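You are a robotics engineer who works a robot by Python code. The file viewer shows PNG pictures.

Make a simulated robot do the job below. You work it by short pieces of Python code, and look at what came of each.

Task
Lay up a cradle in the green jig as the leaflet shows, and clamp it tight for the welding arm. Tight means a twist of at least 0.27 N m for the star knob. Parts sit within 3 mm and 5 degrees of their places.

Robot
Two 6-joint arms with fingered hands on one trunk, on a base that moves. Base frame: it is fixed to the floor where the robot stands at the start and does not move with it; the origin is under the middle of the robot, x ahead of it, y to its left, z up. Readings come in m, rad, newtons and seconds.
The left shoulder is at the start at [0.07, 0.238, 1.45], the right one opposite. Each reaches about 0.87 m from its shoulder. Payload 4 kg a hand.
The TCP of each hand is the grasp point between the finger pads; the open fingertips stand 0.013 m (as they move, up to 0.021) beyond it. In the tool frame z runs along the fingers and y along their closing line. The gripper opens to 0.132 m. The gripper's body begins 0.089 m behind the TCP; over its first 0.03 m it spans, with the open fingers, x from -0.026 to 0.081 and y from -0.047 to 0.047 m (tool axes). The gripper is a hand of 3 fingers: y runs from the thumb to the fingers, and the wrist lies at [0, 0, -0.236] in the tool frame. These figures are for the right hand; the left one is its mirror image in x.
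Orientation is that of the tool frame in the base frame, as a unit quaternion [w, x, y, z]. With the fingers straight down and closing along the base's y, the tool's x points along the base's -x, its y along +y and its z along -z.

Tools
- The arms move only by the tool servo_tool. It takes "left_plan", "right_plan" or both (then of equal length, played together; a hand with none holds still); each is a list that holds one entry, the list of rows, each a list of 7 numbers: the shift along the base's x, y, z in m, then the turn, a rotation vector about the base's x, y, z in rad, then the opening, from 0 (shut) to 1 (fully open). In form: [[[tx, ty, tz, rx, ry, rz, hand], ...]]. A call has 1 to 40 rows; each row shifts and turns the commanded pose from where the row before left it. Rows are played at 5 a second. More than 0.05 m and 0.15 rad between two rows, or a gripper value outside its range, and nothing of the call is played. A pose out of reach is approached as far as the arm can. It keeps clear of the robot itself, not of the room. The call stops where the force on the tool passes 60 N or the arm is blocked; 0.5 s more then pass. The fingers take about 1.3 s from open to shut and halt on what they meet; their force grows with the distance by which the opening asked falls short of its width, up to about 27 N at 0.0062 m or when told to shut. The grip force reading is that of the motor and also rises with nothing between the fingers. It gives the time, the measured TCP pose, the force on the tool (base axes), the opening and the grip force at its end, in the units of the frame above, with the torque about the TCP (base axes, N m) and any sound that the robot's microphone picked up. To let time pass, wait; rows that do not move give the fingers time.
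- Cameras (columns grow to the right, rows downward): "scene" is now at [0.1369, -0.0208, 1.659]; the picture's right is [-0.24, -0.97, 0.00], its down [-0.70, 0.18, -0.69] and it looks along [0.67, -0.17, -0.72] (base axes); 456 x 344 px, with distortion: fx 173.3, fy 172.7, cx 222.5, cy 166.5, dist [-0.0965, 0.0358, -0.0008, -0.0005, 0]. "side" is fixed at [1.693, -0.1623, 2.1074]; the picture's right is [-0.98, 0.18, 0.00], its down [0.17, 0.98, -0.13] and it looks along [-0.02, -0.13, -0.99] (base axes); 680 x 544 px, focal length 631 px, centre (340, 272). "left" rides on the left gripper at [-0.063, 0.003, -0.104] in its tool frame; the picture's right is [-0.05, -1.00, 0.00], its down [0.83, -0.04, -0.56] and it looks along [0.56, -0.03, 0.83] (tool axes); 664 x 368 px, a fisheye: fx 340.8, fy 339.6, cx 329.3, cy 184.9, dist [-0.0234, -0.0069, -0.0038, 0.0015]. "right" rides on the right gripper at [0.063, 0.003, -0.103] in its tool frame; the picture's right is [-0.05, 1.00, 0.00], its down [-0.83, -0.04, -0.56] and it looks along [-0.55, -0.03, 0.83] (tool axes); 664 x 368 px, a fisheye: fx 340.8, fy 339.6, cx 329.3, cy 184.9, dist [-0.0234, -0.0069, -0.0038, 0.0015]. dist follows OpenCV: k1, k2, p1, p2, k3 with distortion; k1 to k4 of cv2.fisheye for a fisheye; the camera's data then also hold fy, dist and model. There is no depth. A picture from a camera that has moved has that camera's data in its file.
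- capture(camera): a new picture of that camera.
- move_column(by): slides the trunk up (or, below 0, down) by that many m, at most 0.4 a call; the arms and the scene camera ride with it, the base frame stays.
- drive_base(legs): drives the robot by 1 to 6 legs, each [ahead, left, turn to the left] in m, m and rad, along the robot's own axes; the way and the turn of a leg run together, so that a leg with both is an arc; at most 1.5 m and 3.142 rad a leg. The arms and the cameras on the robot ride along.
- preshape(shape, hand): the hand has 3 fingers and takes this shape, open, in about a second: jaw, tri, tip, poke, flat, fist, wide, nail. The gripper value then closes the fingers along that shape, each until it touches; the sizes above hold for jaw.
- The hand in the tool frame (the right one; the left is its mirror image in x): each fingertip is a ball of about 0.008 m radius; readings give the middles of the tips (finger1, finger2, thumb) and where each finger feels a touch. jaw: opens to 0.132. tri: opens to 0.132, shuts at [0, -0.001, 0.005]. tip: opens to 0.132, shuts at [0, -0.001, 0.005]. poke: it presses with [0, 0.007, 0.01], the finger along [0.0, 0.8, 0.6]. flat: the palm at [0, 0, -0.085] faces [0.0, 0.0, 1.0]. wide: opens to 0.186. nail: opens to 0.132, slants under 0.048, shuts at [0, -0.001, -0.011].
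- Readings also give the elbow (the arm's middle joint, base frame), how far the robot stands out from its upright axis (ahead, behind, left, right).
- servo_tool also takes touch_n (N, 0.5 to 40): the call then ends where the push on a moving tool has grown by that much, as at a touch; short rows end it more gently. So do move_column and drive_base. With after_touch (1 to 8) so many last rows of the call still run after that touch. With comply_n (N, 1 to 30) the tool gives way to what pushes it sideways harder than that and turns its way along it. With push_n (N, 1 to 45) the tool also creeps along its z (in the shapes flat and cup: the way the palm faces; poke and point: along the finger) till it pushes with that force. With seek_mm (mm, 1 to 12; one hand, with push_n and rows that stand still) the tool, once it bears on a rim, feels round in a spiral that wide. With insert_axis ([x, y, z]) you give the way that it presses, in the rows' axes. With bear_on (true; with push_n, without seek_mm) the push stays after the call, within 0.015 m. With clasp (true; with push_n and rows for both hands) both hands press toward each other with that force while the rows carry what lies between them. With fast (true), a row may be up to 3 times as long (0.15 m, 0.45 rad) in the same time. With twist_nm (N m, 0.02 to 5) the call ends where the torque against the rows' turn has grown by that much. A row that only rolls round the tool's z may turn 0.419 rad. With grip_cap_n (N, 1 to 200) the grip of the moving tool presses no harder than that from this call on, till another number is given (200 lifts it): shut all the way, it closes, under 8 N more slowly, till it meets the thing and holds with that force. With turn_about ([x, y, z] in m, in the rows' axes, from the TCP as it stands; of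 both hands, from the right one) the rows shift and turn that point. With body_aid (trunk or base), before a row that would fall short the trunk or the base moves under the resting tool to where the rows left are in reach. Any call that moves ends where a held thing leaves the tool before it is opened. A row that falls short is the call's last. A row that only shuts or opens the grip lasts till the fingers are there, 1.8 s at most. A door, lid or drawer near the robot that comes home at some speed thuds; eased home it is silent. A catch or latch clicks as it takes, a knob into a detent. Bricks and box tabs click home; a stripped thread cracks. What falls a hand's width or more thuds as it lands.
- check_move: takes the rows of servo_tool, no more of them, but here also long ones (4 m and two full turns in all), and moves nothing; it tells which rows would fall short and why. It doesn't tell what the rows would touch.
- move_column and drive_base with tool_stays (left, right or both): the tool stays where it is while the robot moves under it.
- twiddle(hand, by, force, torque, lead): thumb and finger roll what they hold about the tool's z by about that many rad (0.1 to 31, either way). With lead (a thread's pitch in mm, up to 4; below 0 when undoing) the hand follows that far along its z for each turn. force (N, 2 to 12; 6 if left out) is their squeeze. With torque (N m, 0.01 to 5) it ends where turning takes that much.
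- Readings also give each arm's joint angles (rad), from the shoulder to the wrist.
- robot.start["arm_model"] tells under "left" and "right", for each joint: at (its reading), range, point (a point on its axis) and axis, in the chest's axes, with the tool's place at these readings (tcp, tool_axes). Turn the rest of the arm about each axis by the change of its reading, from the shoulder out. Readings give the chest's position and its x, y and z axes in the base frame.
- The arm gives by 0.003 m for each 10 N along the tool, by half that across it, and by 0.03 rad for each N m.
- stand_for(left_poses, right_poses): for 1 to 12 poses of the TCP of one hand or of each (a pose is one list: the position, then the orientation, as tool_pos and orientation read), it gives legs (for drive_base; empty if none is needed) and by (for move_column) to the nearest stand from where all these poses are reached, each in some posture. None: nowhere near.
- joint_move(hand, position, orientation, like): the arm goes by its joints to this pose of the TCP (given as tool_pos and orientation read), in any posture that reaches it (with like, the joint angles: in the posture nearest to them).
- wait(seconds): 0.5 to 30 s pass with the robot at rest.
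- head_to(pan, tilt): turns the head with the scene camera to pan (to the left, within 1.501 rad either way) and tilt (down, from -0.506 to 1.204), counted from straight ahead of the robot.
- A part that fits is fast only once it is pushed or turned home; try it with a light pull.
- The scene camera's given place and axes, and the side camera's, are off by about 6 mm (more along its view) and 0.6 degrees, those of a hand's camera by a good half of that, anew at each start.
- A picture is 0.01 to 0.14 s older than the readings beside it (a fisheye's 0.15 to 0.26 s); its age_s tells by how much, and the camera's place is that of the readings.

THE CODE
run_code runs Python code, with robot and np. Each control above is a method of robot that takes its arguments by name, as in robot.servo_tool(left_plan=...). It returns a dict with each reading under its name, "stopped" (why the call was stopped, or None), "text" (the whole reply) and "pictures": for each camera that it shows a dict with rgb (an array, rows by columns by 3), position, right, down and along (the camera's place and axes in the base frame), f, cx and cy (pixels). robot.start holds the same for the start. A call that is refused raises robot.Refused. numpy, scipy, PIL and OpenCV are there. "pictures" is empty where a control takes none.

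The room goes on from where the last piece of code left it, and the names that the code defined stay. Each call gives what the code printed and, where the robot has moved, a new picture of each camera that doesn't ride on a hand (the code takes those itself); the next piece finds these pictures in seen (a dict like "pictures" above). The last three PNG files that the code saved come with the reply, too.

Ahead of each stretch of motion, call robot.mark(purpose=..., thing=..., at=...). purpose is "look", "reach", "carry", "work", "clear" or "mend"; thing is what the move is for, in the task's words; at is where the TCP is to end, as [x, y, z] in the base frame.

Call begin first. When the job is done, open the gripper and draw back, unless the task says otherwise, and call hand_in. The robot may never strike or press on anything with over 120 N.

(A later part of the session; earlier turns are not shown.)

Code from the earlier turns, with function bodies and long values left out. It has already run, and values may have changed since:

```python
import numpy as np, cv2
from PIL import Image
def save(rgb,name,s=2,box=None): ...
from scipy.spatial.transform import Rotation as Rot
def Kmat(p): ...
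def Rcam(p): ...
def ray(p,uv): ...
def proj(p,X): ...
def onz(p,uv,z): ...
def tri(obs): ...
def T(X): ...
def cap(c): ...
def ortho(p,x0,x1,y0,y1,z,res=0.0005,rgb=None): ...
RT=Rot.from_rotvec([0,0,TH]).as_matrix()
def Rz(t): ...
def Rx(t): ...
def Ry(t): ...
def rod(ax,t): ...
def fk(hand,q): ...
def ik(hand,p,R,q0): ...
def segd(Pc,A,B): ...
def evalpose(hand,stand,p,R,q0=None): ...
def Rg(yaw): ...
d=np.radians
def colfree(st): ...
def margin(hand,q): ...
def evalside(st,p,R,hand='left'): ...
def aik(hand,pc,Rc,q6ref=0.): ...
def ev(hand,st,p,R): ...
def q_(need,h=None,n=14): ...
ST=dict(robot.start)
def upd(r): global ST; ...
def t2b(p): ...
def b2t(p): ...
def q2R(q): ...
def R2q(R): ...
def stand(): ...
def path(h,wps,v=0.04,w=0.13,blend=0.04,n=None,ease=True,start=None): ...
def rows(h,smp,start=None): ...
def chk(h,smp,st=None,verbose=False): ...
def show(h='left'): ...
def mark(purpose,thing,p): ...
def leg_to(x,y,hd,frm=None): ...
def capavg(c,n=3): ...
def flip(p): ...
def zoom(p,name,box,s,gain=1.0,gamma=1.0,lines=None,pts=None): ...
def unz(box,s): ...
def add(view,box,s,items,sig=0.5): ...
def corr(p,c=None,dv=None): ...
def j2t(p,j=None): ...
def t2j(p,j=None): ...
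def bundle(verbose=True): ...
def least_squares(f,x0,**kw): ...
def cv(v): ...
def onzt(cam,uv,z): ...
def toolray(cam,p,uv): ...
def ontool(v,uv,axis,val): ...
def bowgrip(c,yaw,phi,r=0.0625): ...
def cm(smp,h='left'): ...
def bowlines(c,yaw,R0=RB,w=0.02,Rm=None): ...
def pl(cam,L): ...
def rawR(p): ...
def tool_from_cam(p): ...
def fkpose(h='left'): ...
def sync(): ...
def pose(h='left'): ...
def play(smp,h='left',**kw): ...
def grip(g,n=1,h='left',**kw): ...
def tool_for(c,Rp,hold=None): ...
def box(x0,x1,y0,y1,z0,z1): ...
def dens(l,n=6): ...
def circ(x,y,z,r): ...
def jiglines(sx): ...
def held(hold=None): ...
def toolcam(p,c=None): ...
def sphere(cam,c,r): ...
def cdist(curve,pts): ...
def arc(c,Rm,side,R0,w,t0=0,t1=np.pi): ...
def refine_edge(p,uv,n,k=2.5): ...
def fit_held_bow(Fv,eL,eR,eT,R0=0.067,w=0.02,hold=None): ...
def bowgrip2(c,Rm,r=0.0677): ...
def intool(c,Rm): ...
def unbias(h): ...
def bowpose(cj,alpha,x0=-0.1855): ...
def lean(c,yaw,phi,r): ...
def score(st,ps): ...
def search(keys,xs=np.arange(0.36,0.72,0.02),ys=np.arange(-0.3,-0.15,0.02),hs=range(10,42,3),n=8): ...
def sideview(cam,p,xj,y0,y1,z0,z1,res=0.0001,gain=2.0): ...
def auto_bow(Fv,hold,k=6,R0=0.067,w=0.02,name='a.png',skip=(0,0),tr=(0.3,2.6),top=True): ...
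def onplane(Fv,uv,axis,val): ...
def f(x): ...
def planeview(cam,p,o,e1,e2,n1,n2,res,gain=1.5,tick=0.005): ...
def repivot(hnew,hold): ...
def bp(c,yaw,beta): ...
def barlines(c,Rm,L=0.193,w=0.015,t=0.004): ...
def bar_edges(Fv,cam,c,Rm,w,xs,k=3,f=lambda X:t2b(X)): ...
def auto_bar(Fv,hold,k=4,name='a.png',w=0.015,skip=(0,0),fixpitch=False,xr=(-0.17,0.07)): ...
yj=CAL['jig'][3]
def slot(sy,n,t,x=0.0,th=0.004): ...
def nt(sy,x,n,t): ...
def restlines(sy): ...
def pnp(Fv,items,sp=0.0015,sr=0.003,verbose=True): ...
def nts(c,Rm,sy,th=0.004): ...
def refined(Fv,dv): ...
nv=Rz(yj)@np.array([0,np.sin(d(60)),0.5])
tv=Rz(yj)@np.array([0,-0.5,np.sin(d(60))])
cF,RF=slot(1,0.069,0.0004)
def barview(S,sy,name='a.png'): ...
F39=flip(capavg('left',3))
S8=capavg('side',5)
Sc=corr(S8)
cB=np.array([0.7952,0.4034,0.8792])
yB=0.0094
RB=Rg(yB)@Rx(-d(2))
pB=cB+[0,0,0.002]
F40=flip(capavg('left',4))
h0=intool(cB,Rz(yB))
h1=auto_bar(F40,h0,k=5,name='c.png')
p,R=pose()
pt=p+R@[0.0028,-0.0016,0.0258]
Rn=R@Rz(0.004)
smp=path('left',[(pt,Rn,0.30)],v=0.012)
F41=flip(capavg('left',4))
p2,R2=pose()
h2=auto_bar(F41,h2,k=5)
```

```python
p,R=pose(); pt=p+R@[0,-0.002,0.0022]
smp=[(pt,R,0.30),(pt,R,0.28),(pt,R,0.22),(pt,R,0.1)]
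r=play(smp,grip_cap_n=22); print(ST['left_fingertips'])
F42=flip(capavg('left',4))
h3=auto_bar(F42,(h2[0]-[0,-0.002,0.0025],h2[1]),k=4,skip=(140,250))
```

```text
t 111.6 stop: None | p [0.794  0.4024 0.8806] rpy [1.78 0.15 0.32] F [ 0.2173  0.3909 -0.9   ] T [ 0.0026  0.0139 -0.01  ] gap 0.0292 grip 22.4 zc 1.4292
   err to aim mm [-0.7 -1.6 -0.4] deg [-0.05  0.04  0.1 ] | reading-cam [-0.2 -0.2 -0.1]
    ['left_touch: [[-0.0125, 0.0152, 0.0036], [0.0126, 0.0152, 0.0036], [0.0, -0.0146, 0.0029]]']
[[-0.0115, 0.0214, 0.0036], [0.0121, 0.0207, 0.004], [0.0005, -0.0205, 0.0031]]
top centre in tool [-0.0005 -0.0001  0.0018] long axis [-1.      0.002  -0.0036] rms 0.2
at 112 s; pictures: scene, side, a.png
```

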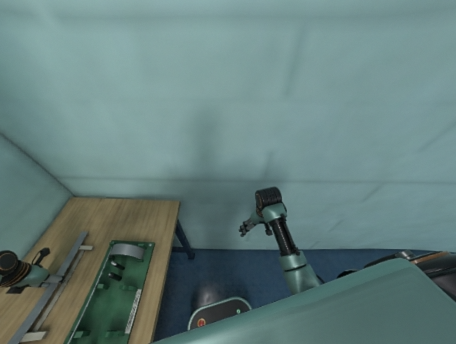

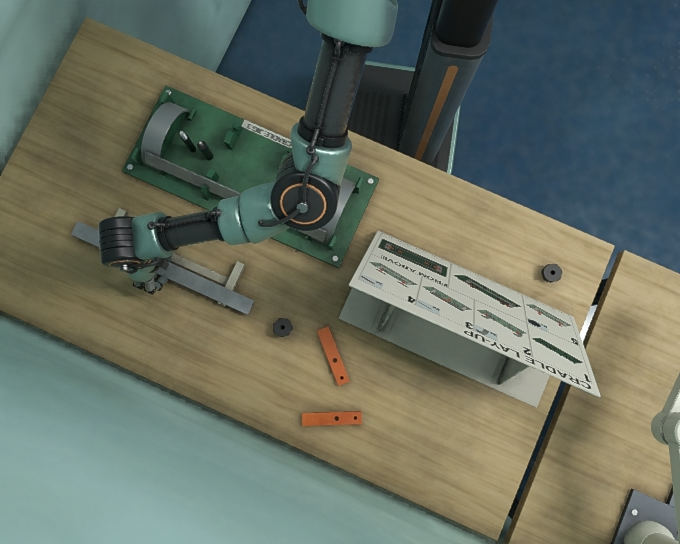

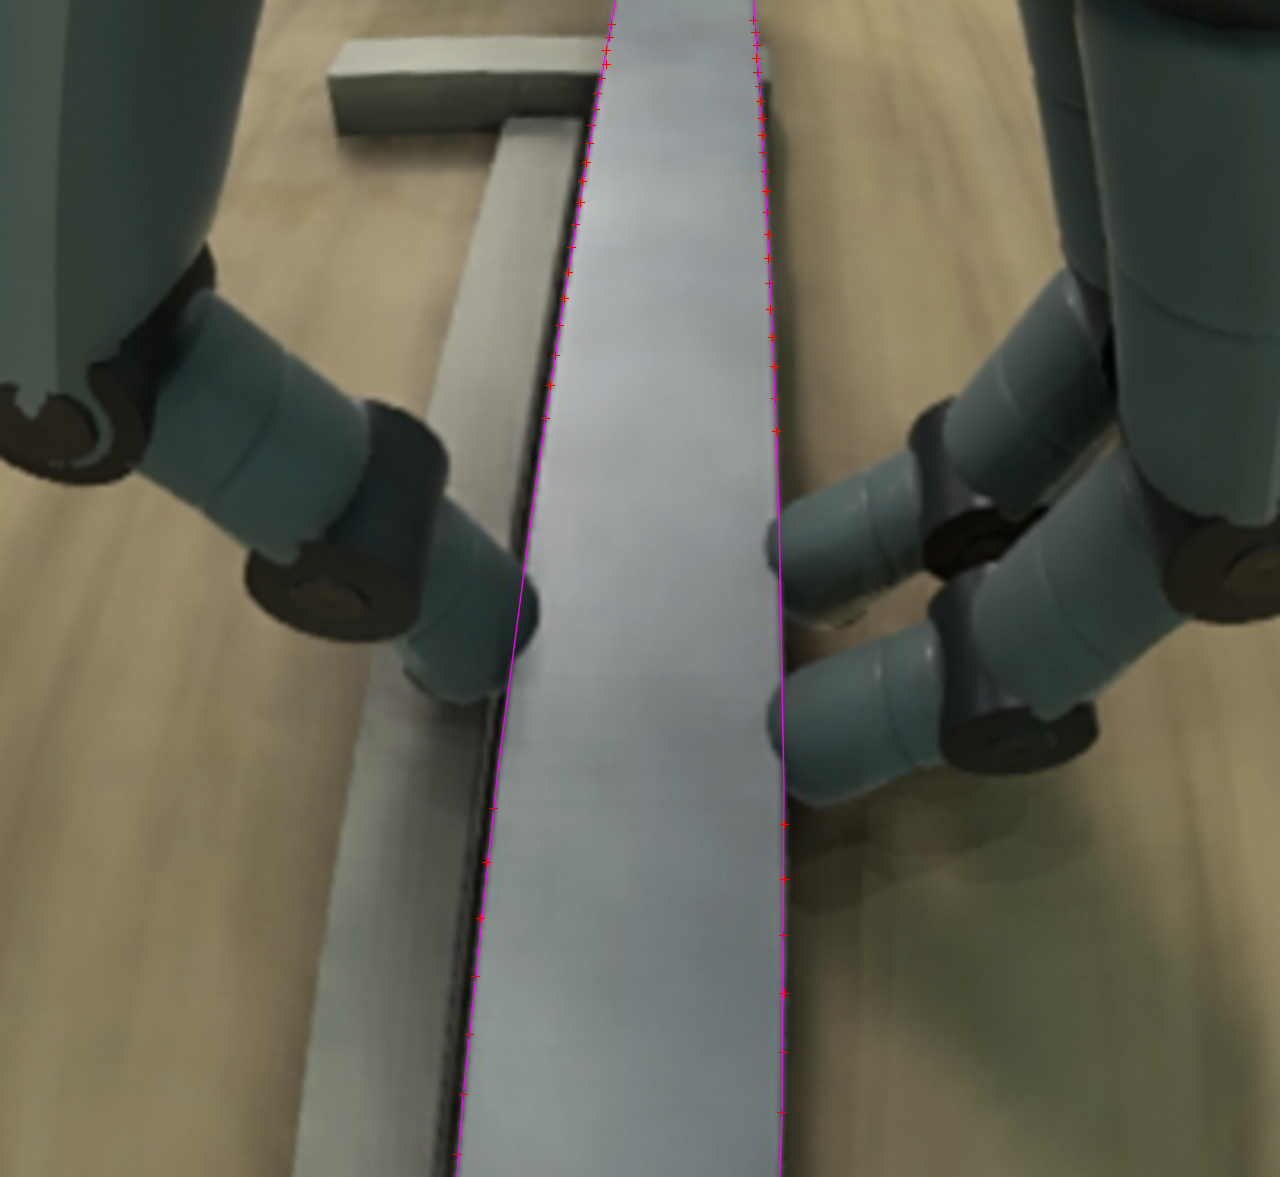

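```python
HOLD=(np.array([0.0,0.0003,0.0028]),h3[1])
nvN=Rz(yj)@np.array([0,-np.sin(d(60)),0.5]); tvN=Rz(yj)@np.array([0,0.5,np.sin(d(60))])
PN=[tool_for(*slot(-1,0.069,0.0)),tool_for(*slot(-1,0.08,0.03)),tool_for(*slot(-1,0.098,0.004)),tool_for([0.72,0.13,0.99],Rz(yj)@Rx(d(30))),tool_for([0.72,0.2,0.995],Rz(yj))]
out=[]
for zc in(1.429,1.489):
  out=[]
  for x in np.arange(0.36,0.66,0.02):
    for y in np.arange(-0.52,-0.25,0.02):
      for hd in range(-5,36,3):
        st=(x,y,d(hd),zc)
        if not colfree(st): continue
        rr=[ev('left',st,*q) for q in PN]
        if any(r is None for r in rr): continue
        mg=min(r[0] for r in rr); cl=min(r[1] for r in rr); q1=min(r[2][1] for r in rr)
        if mg>0.15 and cl>0.05 and q1>0.0: out.append((round(np.hypot(x-0.579,y+0.272)+0.3*abs(d(hd-16)),3),round(x,2),round(y,2),hd,round(mg,2),round(cl,3),round(q1,2)))
  out.sort(); print(zc,len(out)); [print('  ',[float(v) for v in o]) for o in out[:8]]
```

```text
1.429 293
   [0.197, 0.52, -0.46, 16.0, 0.41, 0.202, 0.06]
   [0.201, 0.5, -0.44, 13.0, 0.37, 0.208, 0.02]
   [0.204, 0.5, -0.46, 16.0, 0.37, 0.19, 0.04]
   [0.205, 0.56, -0.46, 19.0, 0.4, 0.214, 0.05]
   [0.208, 0.54, -0.46, 19.0, 0.4, 0.196, 0.03]
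   [0.211, 0.48, -0.44, 13.0, 0.33, 0.185, 0.01]
   [0.212, 0.48, -0.46, 16.0, 0.34, 0.186, 0.02]
   [0.212, 0.54, -0.48, 16.0, 0.45, 0.226, 0.15]
1.489 468
   [0.168, 0.58, -0.44, 16.0, 0.44, 0.242, 0.04]
   [0.169, 0.56, -0.44, 16.0, 0.43, 0.223, 0.02]
   [0.172, 0.54, -0.44, 16.0, 0.41, 0.21, 0.01]
   [0.184, 0.58, -0.44, 19.0, 0.41, 0.218, 0.0]
   [0.185, 0.6, -0.44, 19.0, 0.43, 0.232, 0.02]
   [0.188, 0.54, -0.44, 13.0, 0.45, 0.231, 0.05]
   [0.188, 0.58, -0.46, 16.0, 0.5, 0.242, 0.1]
   [0.189, 0.56, -0.46, 16.0, 0.48, 0.227, 0.08]
at 112 s; pictures: none, as the robot has not moved
```

```python
pFn,RFn=tool_for(*slot(-1,0.069,0.0004))
mark('carry','rear bar',pFn)
p,R=pose()
smp=path('left',[(p+[0,-0.003,0.055],R,0.1)],v=0.016)
r=play(smp)
F43=flip(capavg('left',4))
h4=auto_bar(F43,h3,k=4,skip=(140,250))
st2=(0.56,-0.455,d(16),1.489); print([ (round(e[0],2),round(e[1],2),e[2].round(2)) for e in [ev('left',st2,*q) for q in PN]]); print(leg_to(*st2[:3]))
```

```text
t 113.2 stop: None | p [0.795  0.3992 0.9354] rpy [1.79 0.12 0.23] F [ 0.278  -0.0522 -3.8   ] T [-0.0135 -0.0334 -0.01  ] gap 0.0284 grip 22.3 zc 1.4291
   err to aim mm [ 1.  -0.2 -0.2] deg [ 0.02 -0.03 -0.08] | reading-cam [-1.  -2.2  0.4]
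    ['left_touch: [[-0.0119, 0.0152, 0.004], [0.0108, 0.015, 0.0042], [-0.0001, -0.0159, 0.0032]]']
top centre in tool [-0.0005 -0.0002  0.0027] long axis [-0.9999  0.0047  0.0101] rms 0.53
[(np.float64(0.52), np.float64(0.28), array([-0.38,  0.12,  0.  ,  1.5 , -1.08, -1.14,  1.86])), (np.float64(0.55), np.float64(0.28), array([-0.42,  0.15,  0.  ,  1.64, -1.02, -1.19,  1.78])), (np.float64(0.47), np.float64(0.29), array([-0.43,  0.07,  0.  ,  1.61, -1.12, -1.17,  1.81])), (np.float64(0.53), np.float64(0.27), array([-0.51,  0.79,  0.  ,  1.99,  0.12, -1.42,  1.7 ])), (np.float64(0.73), np.float64(0.23), array([-0.42,  1.21,  0.  ,  1.54,  1.19, -1.14,  1.28]))]
[-0.06844873242405247, -0.17063571048785312, 0.000577077822587202]
at 113 s; pictures: scene, side, a.png
```

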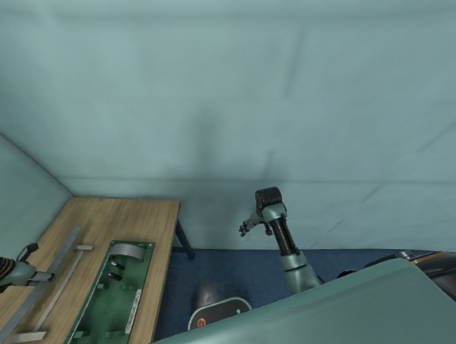

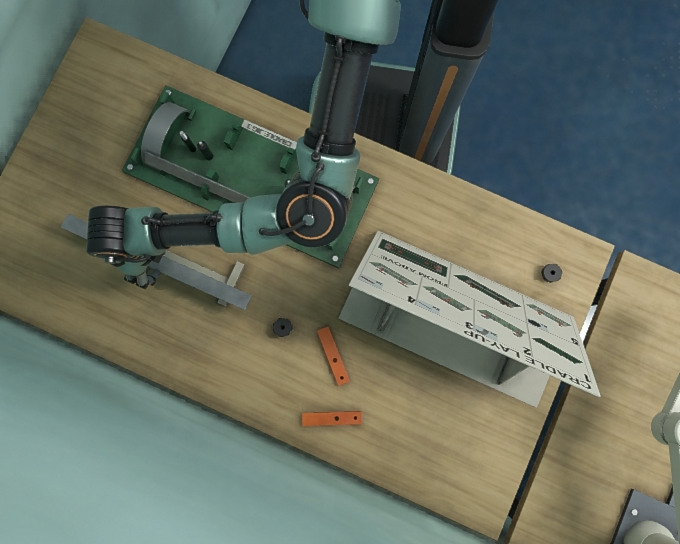

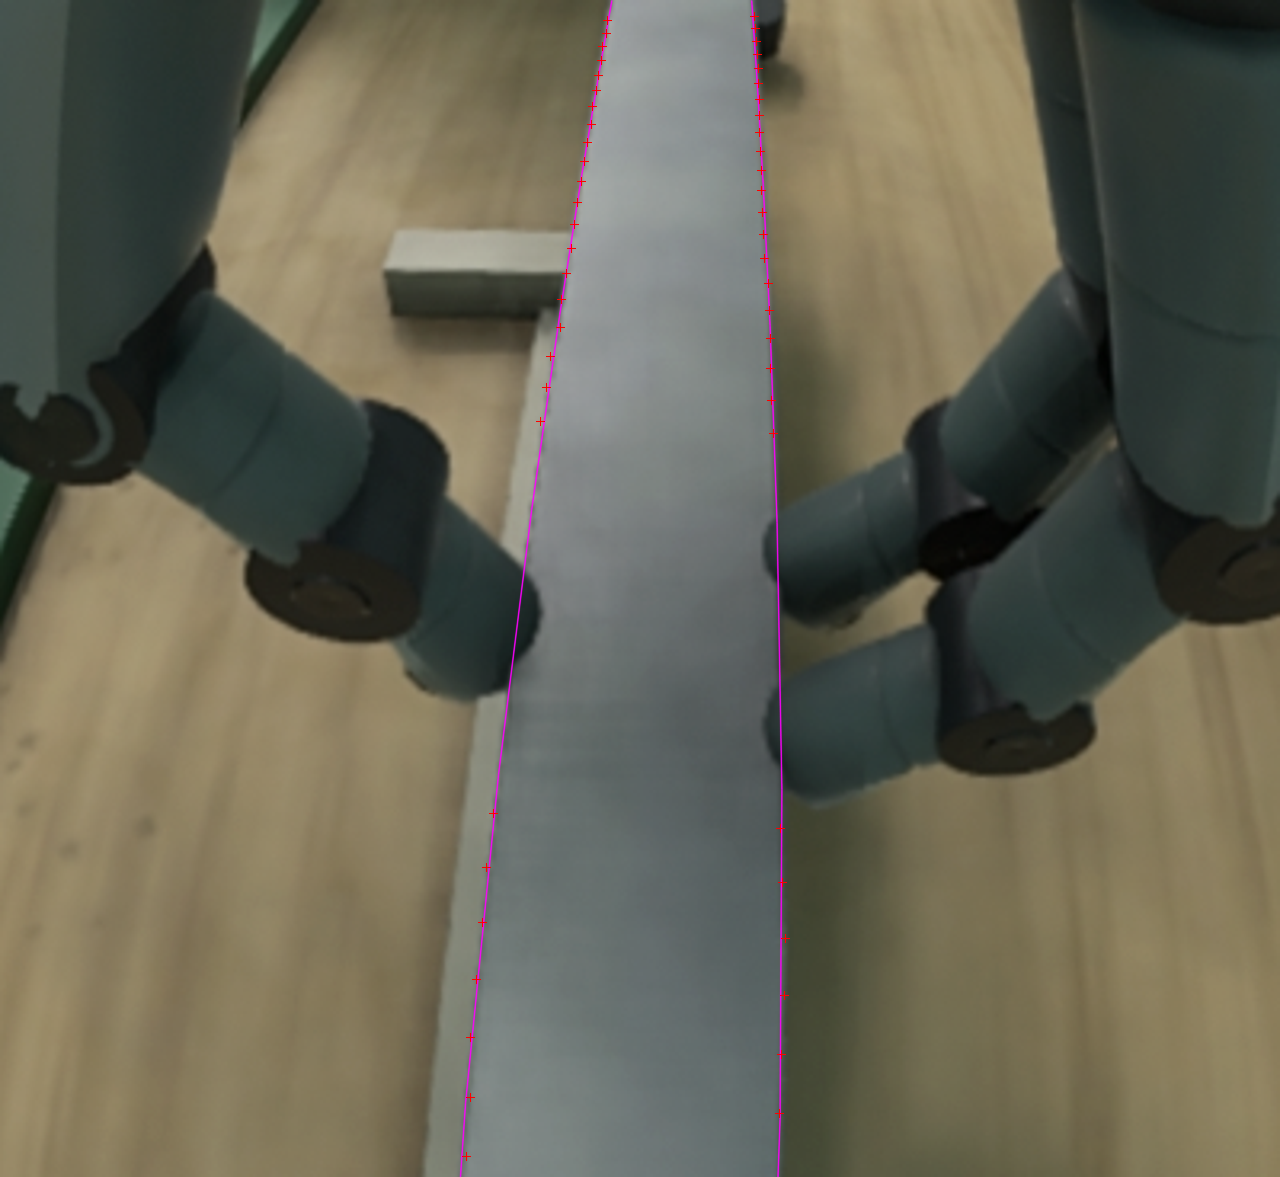

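```python
st2=(0.512,-0.465,d(16),1.489); print([ (round(e[0],2),e[2].round(2)) for e in [ev('left',st2,*q) for q in PN]])
r=upd(robot.move_column(by=0.06)); sync(); show()
assert ST['stopped'] is None and pose()[0][2]>0.99
r=upd(robot.drive_base(legs=[leg_to(*st2[:3])])); sync(); show(); print(stand(),[l for l in r['text'].split('\n') if 'left_touch' in l.lower()])
F44=flip(capavg('left',4))
h5=auto_bar(F44,h4,k=4,skip=(140,250))
zoom(F44,'b.png',(0,0,664,368),2.2,1.3,0.9,lines=pl(corr(F44),jiglines(-1)+restlines(1)+restlines(-1)))
```

```text
[(np.float64(0.5), array([-0.24,  0.1 ,  0.  ,  1.4 , -1.09, -1.14,  1.82])), (np.float64(0.53), array([-0.28,  0.13,  0.  ,  1.54, -1.02, -1.19,  1.73])), (np.float64(0.45), array([-0.29,  0.05,  0.  ,  1.51, -1.12, -1.18,  1.77])), (np.float64(0.53), array([-0.31,  0.65,  0.  ,  1.88,  0.05, -1.47,  1.53])), (np.float64(0.64), array([-0.1 ,  0.98,  0.  ,  1.41,  0.97, -1.37,  1.16]))]
t 114.5 stop: None | p [0.7951 0.3978 0.9958] rpy [1.77 0.18 0.25] F [-0.0042  0.3605 -1.3   ] T [-0.0139  0.0026  0.    ] gap 0.0284 grip 22.0 zc 1.4896
t 116.7 stop: None | p [0.727 0.206 0.997] rpy [2.   0.06 0.24] F [-0.5905  0.6865 -2.6   ] T [ 0.0026  0.0139 -0.01  ] gap 0.0284 grip 21.7 zc 1.4903
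(np.float64(0.5128561506492773), np.float64(-0.4596630934518279), np.float64(0.28267560249650553), 1.4903) ['left_touch: [[-0.0125, 0.0155, 0.0036], [0.011, 0.0148, 0.0038], [0.0002, -0.0153, 0.0028]]']
top centre in tool [-0.0005 -0.0001  0.0032] long axis [-0.9998  0.007   0.0185] rms 0.53
at 117 s; pictures: scene, side, a.png, b.png
```

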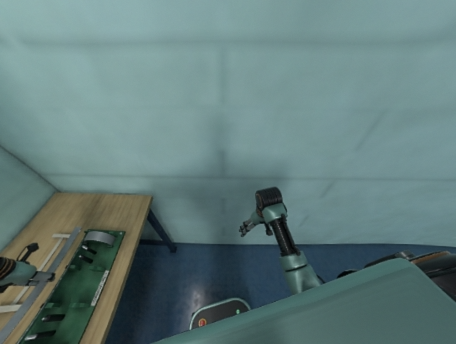

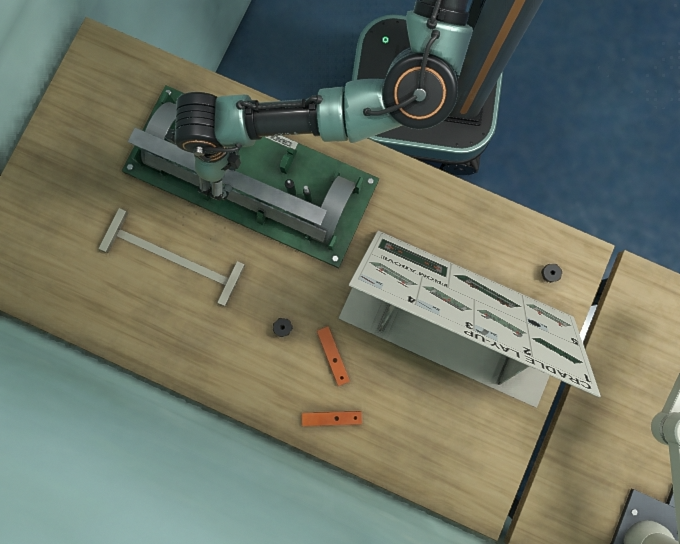

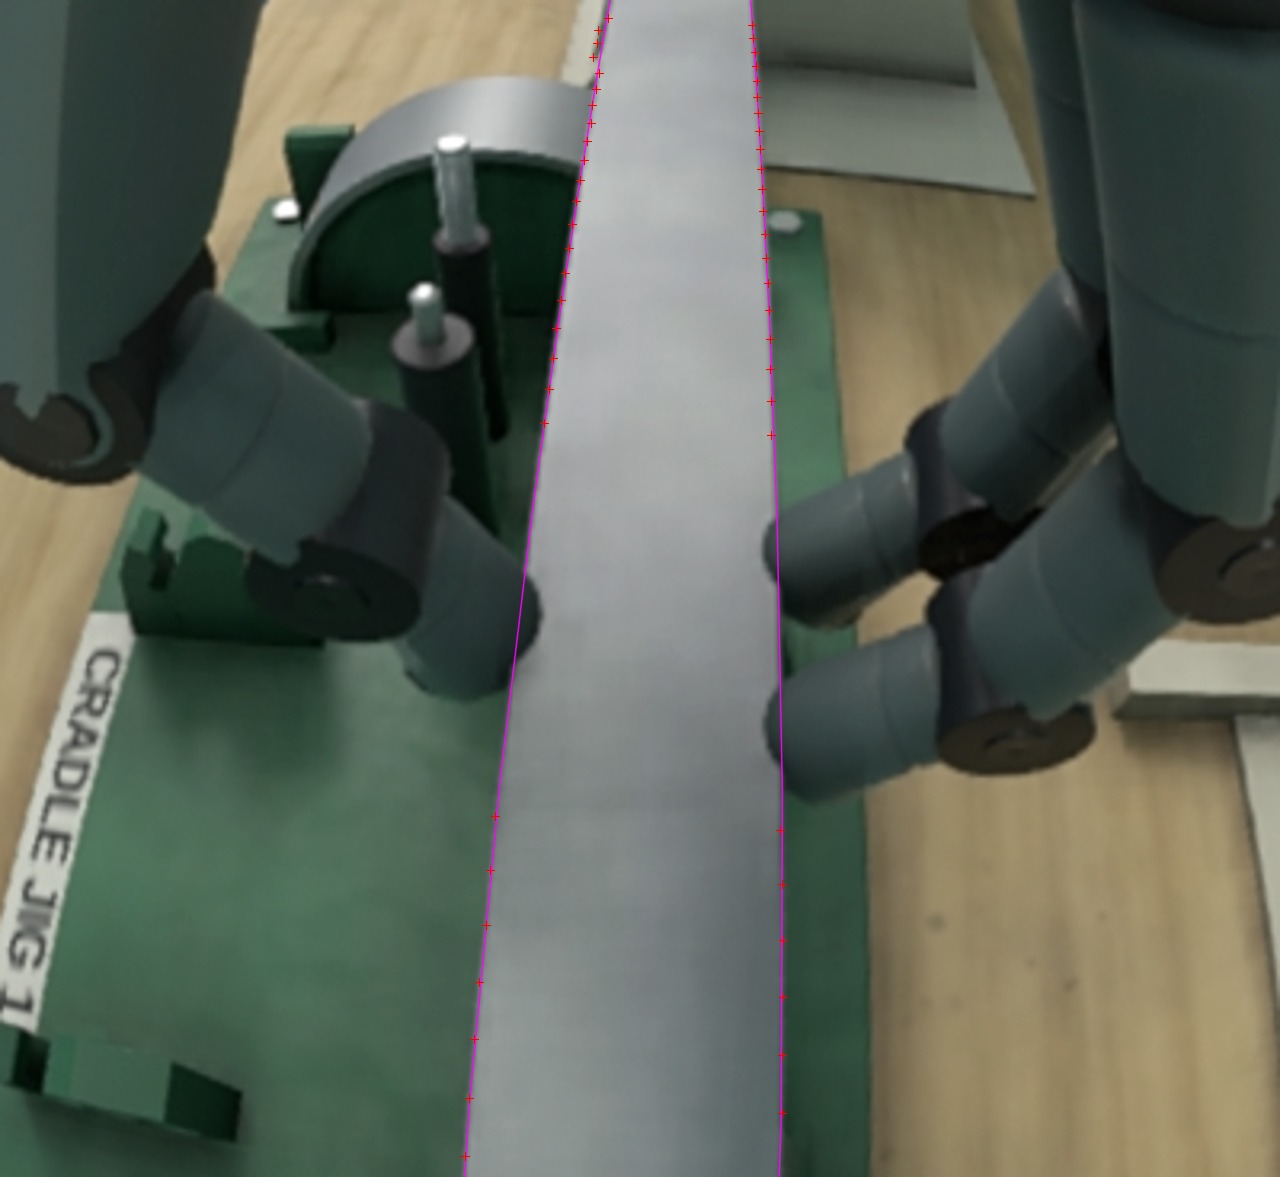

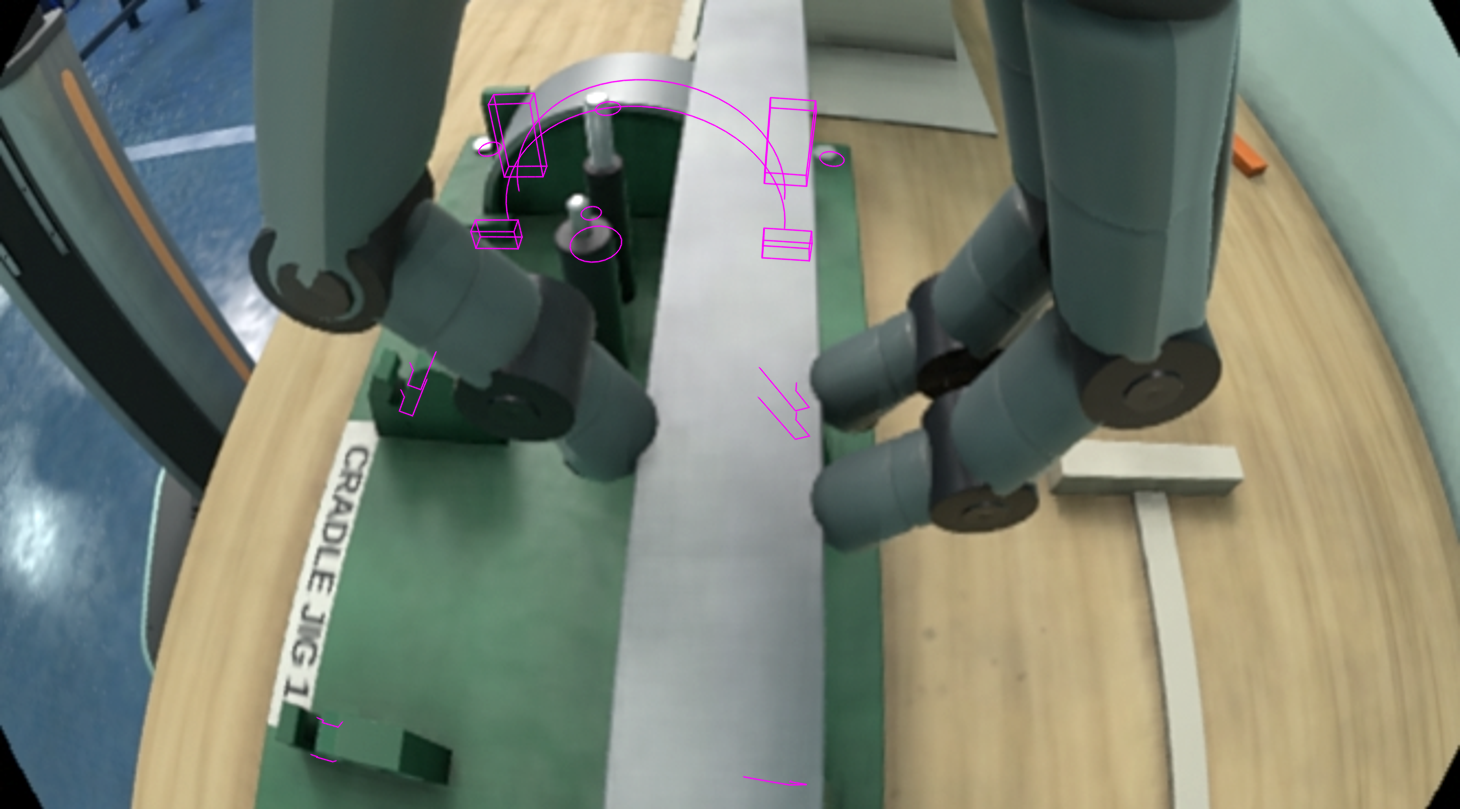

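```python
HOLD=(np.array([-0.0003,0.0,0.0026]),h4[1])
pP,RtP=tool_for(*slot(-1,0.081,0.030))
pM,RtM=tool_for([0.722,0.135,0.988],Rz(yj)@Rx(d(34)))
smp=path('left',[(pM,RtM,0.1),(pP,RtP,0.1)],v=0.022,w=0.11,blend=0.03)
chk('left',smp); t=robot.check_move(left_plan=[rows('left',smp+[(*PN[0],0.1),(*PN[2],0.1)])])['text'].split('\n')[0]; print(t)
if 'every row' in t:
    r=play(smp)
    F45=flip(capavg('left',5)); h6=auto_bar(F45,h5,k=3,skip=(140,250))
    zoom(F45,'b.png',(130,0,530,368),3.2,1.8,0.8,lines=pl(corr(F45),jiglines(-1)+restlines(-1)))
```

```text
left rows 12 min margin 0.52 min leaflet clearance 0.215 q6 1.21 1.73 max dq 0.22
every row is in reach
t 120.1 stop: None | p [0.7214 0.1037 0.9406] rpy [61.87  0.04 -0.13] F [-0.3647  0.3563 -3.2   ] T [-0.0222 -0.003  -0.02  ] gap 0.028 grip 22.6 zc 1.4889
   err to aim mm [ 0.7  1.8 -0.7] deg [0.04 0.08 0.12] | reading-cam [-0.  -0.7  0.1]
    ['left_touch: [[-0.0122, 0.0143, 0.0036], [0.0117, 0.0143, 0.0038], [0.0003, -0.0163, 0.0021]]']
top centre in tool [-0.0005 -0.0008  0.0033] long axis [-0.9995  0.0012  0.0301] rms 0.46
at 120 s; pictures: scene, side, a.png, b.png
```

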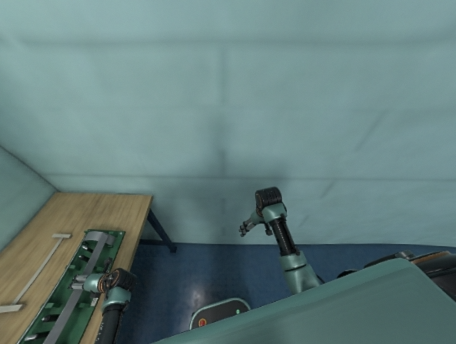

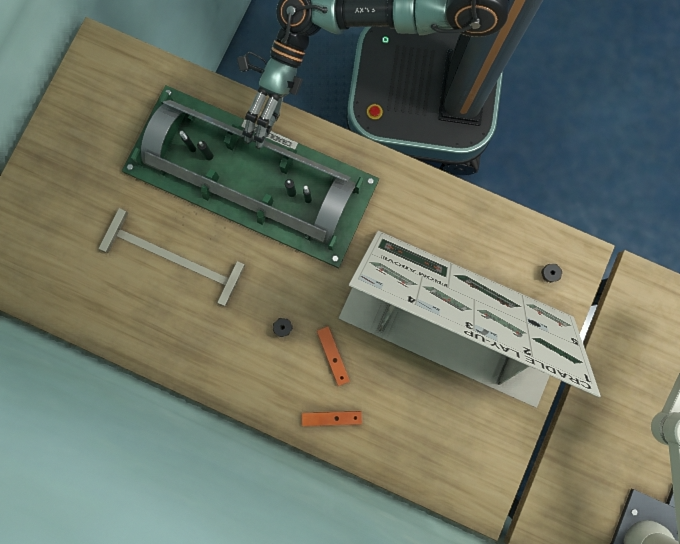

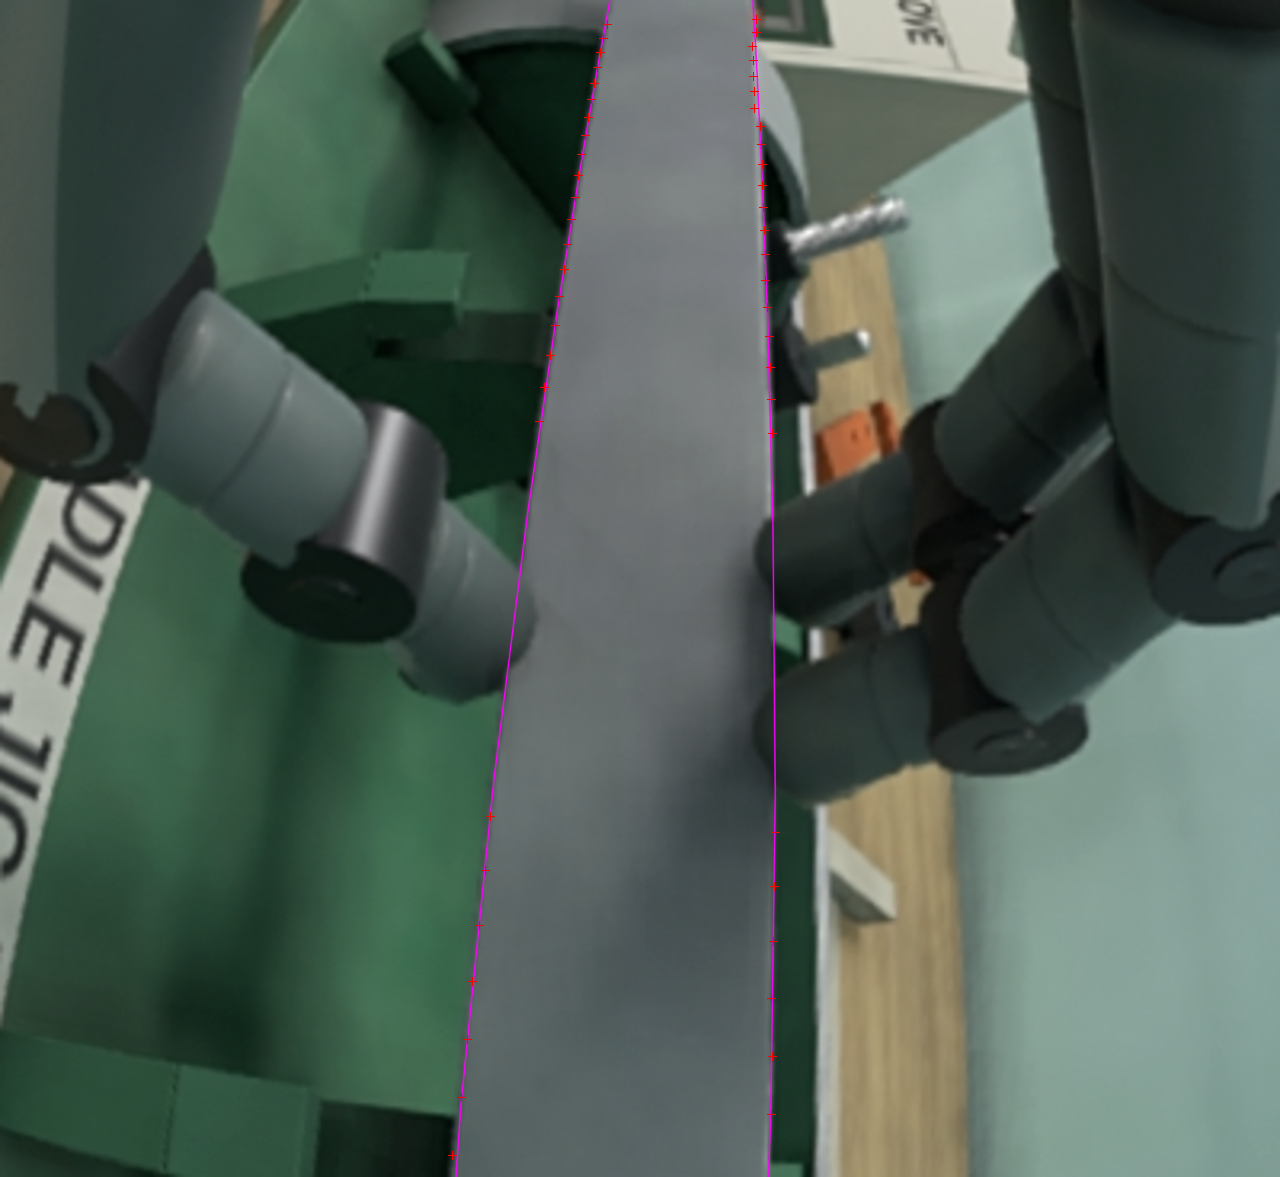

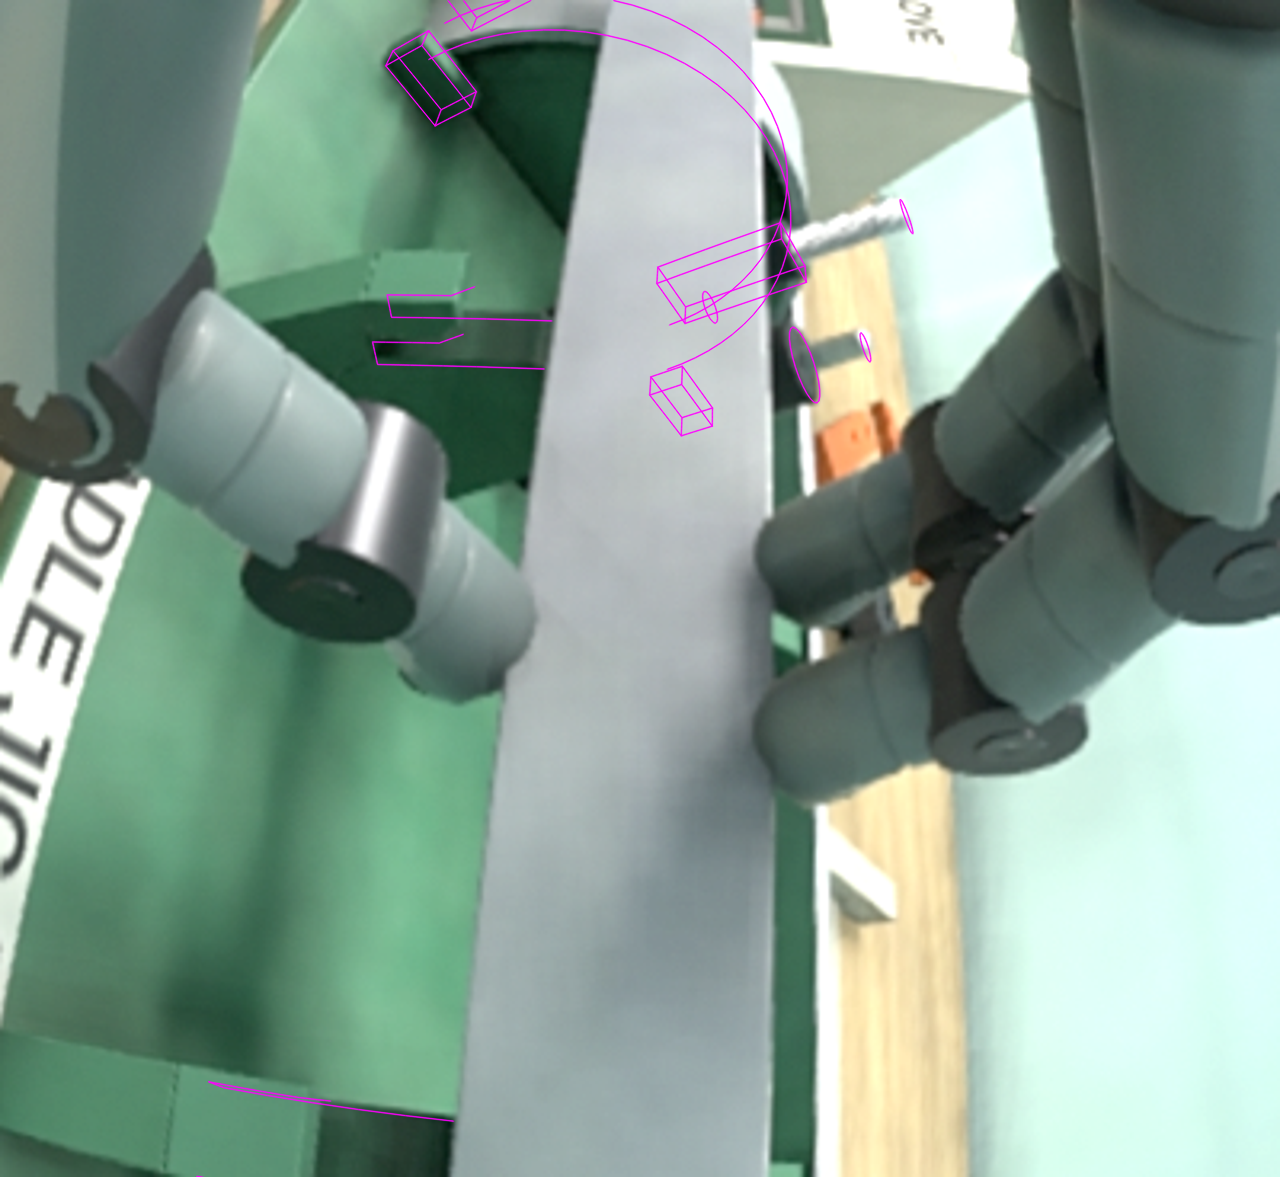

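```python
S9b=capavg('side',8); Sc=corr(S9b)
HOLD=(np.array([-0.0003,-0.0008,0.0028]),h4[1]); c_,Rm=held(); nts(c_,Rm,-1)
zoom(S9b,'a.png',(150,85,250,150),13,1.5,0.85,lines=pl(Sc,barlines(c_,Rm,L=0.193)))
zoom(S9b,'b.png',(270,135,370,200),13,1.5,0.85,lines=pl(Sc,barlines(c_,Rm,L=0.193)))
im=planeview(Sc,S9b,c_+0.015*Rm[:,1],Rz(yj)[:,0],Rz(yj)[:,1],(-0.215,0.215),(-0.03,0.03),0.0003,gain=1.6,tick=0.005); Image.fromarray(im).save('c.png')
```

```text
x -0.1843 n 0.0794 t 0.0295
   x 0.0007 n 0.0789 t 0.0295
   x 0.1857 n 0.0784 t 0.0295
at 120 s; pictures: a.png, b.png, c.png
```

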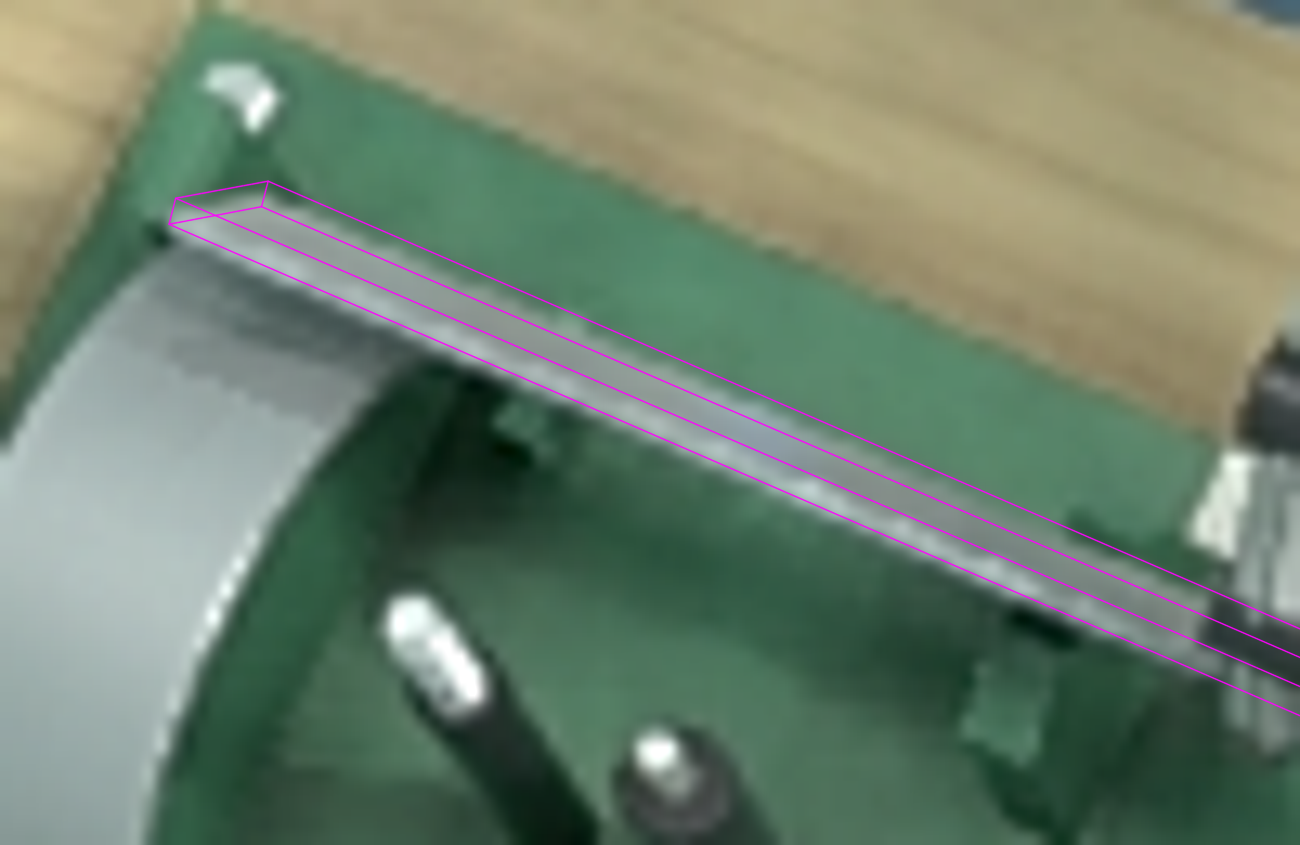

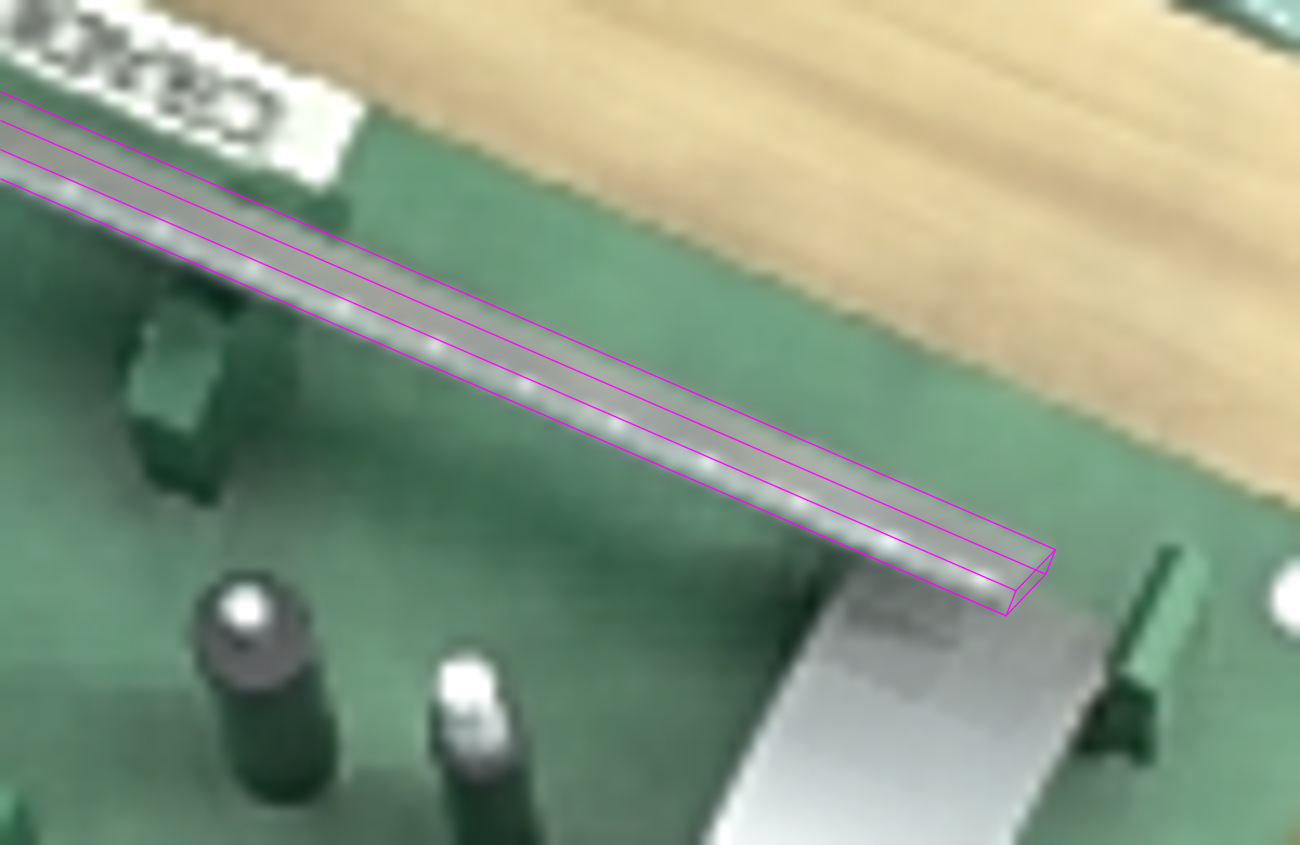

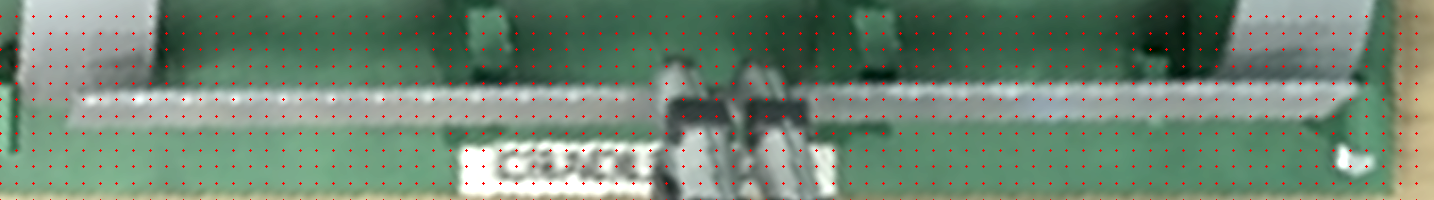

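```python
p,R=pose(); R1=Rot.from_rotvec(-0.0065*tvN).as_matrix()@R
pa=p-0.0088*nvN-0.009*tvN+[-0.0006,0,0]; pb=pa-0.0205*tvN
smp=path('left',[(pa,R1,0.1)],n=4,ease=False)+path('left',[(pb,R1,0.1)],n=7,ease=False,start=(pa,R1))
r=play(smp,touch_n=3.5)
F=RT.T@np.array(ST['left_force']); print('Fn %.1f Ft %.1f'%(F@nvN,F@tvN))
F46=flip(capavg('left',4)); nts(*held(),-1)
zoom(F46,'b.png',(130,0,530,368),3.2,1.8,0.8)
S10=capavg('side',6); Sc=corr(S10); cN,RN=slot(-1,0.069,0.0004)
zoom(S10,'c.png',(150,80,380,210),6,1.5,0.85,lines=pl(Sc,barlines(cN,RN,L=0.193)))
```

```text
t 122.8 stop: None | p [0.7202 0.0964 0.9107] rpy [61.76  0.03 -0.49] F [ 0.5737  0.7556 -2.7   ] T [-0.0191 -0.0252  0.07  ] gap 0.0278 grip 22.6 zc 1.4889
   err to aim mm [-0.6 -0.1  0.1] deg [-0.12  0.18 -0.04] | reading-cam [-0.1 -0.7 -0.2]
    ['left_touch: [[-0.012, 0.0156, 0.0043], [0.0118, 0.014, 0.0053], [-0.0005, -0.0151, 0.003]]']
Fn -2.0 Ft -2.0
   x -0.1855 n 0.0696 t 0.0006
   x -0.0005 n 0.0702 t 0.0000
   x 0.1845 n 0.0708 t -0.0006
at 123 s; pictures: scene, side, b.png, c.png
```

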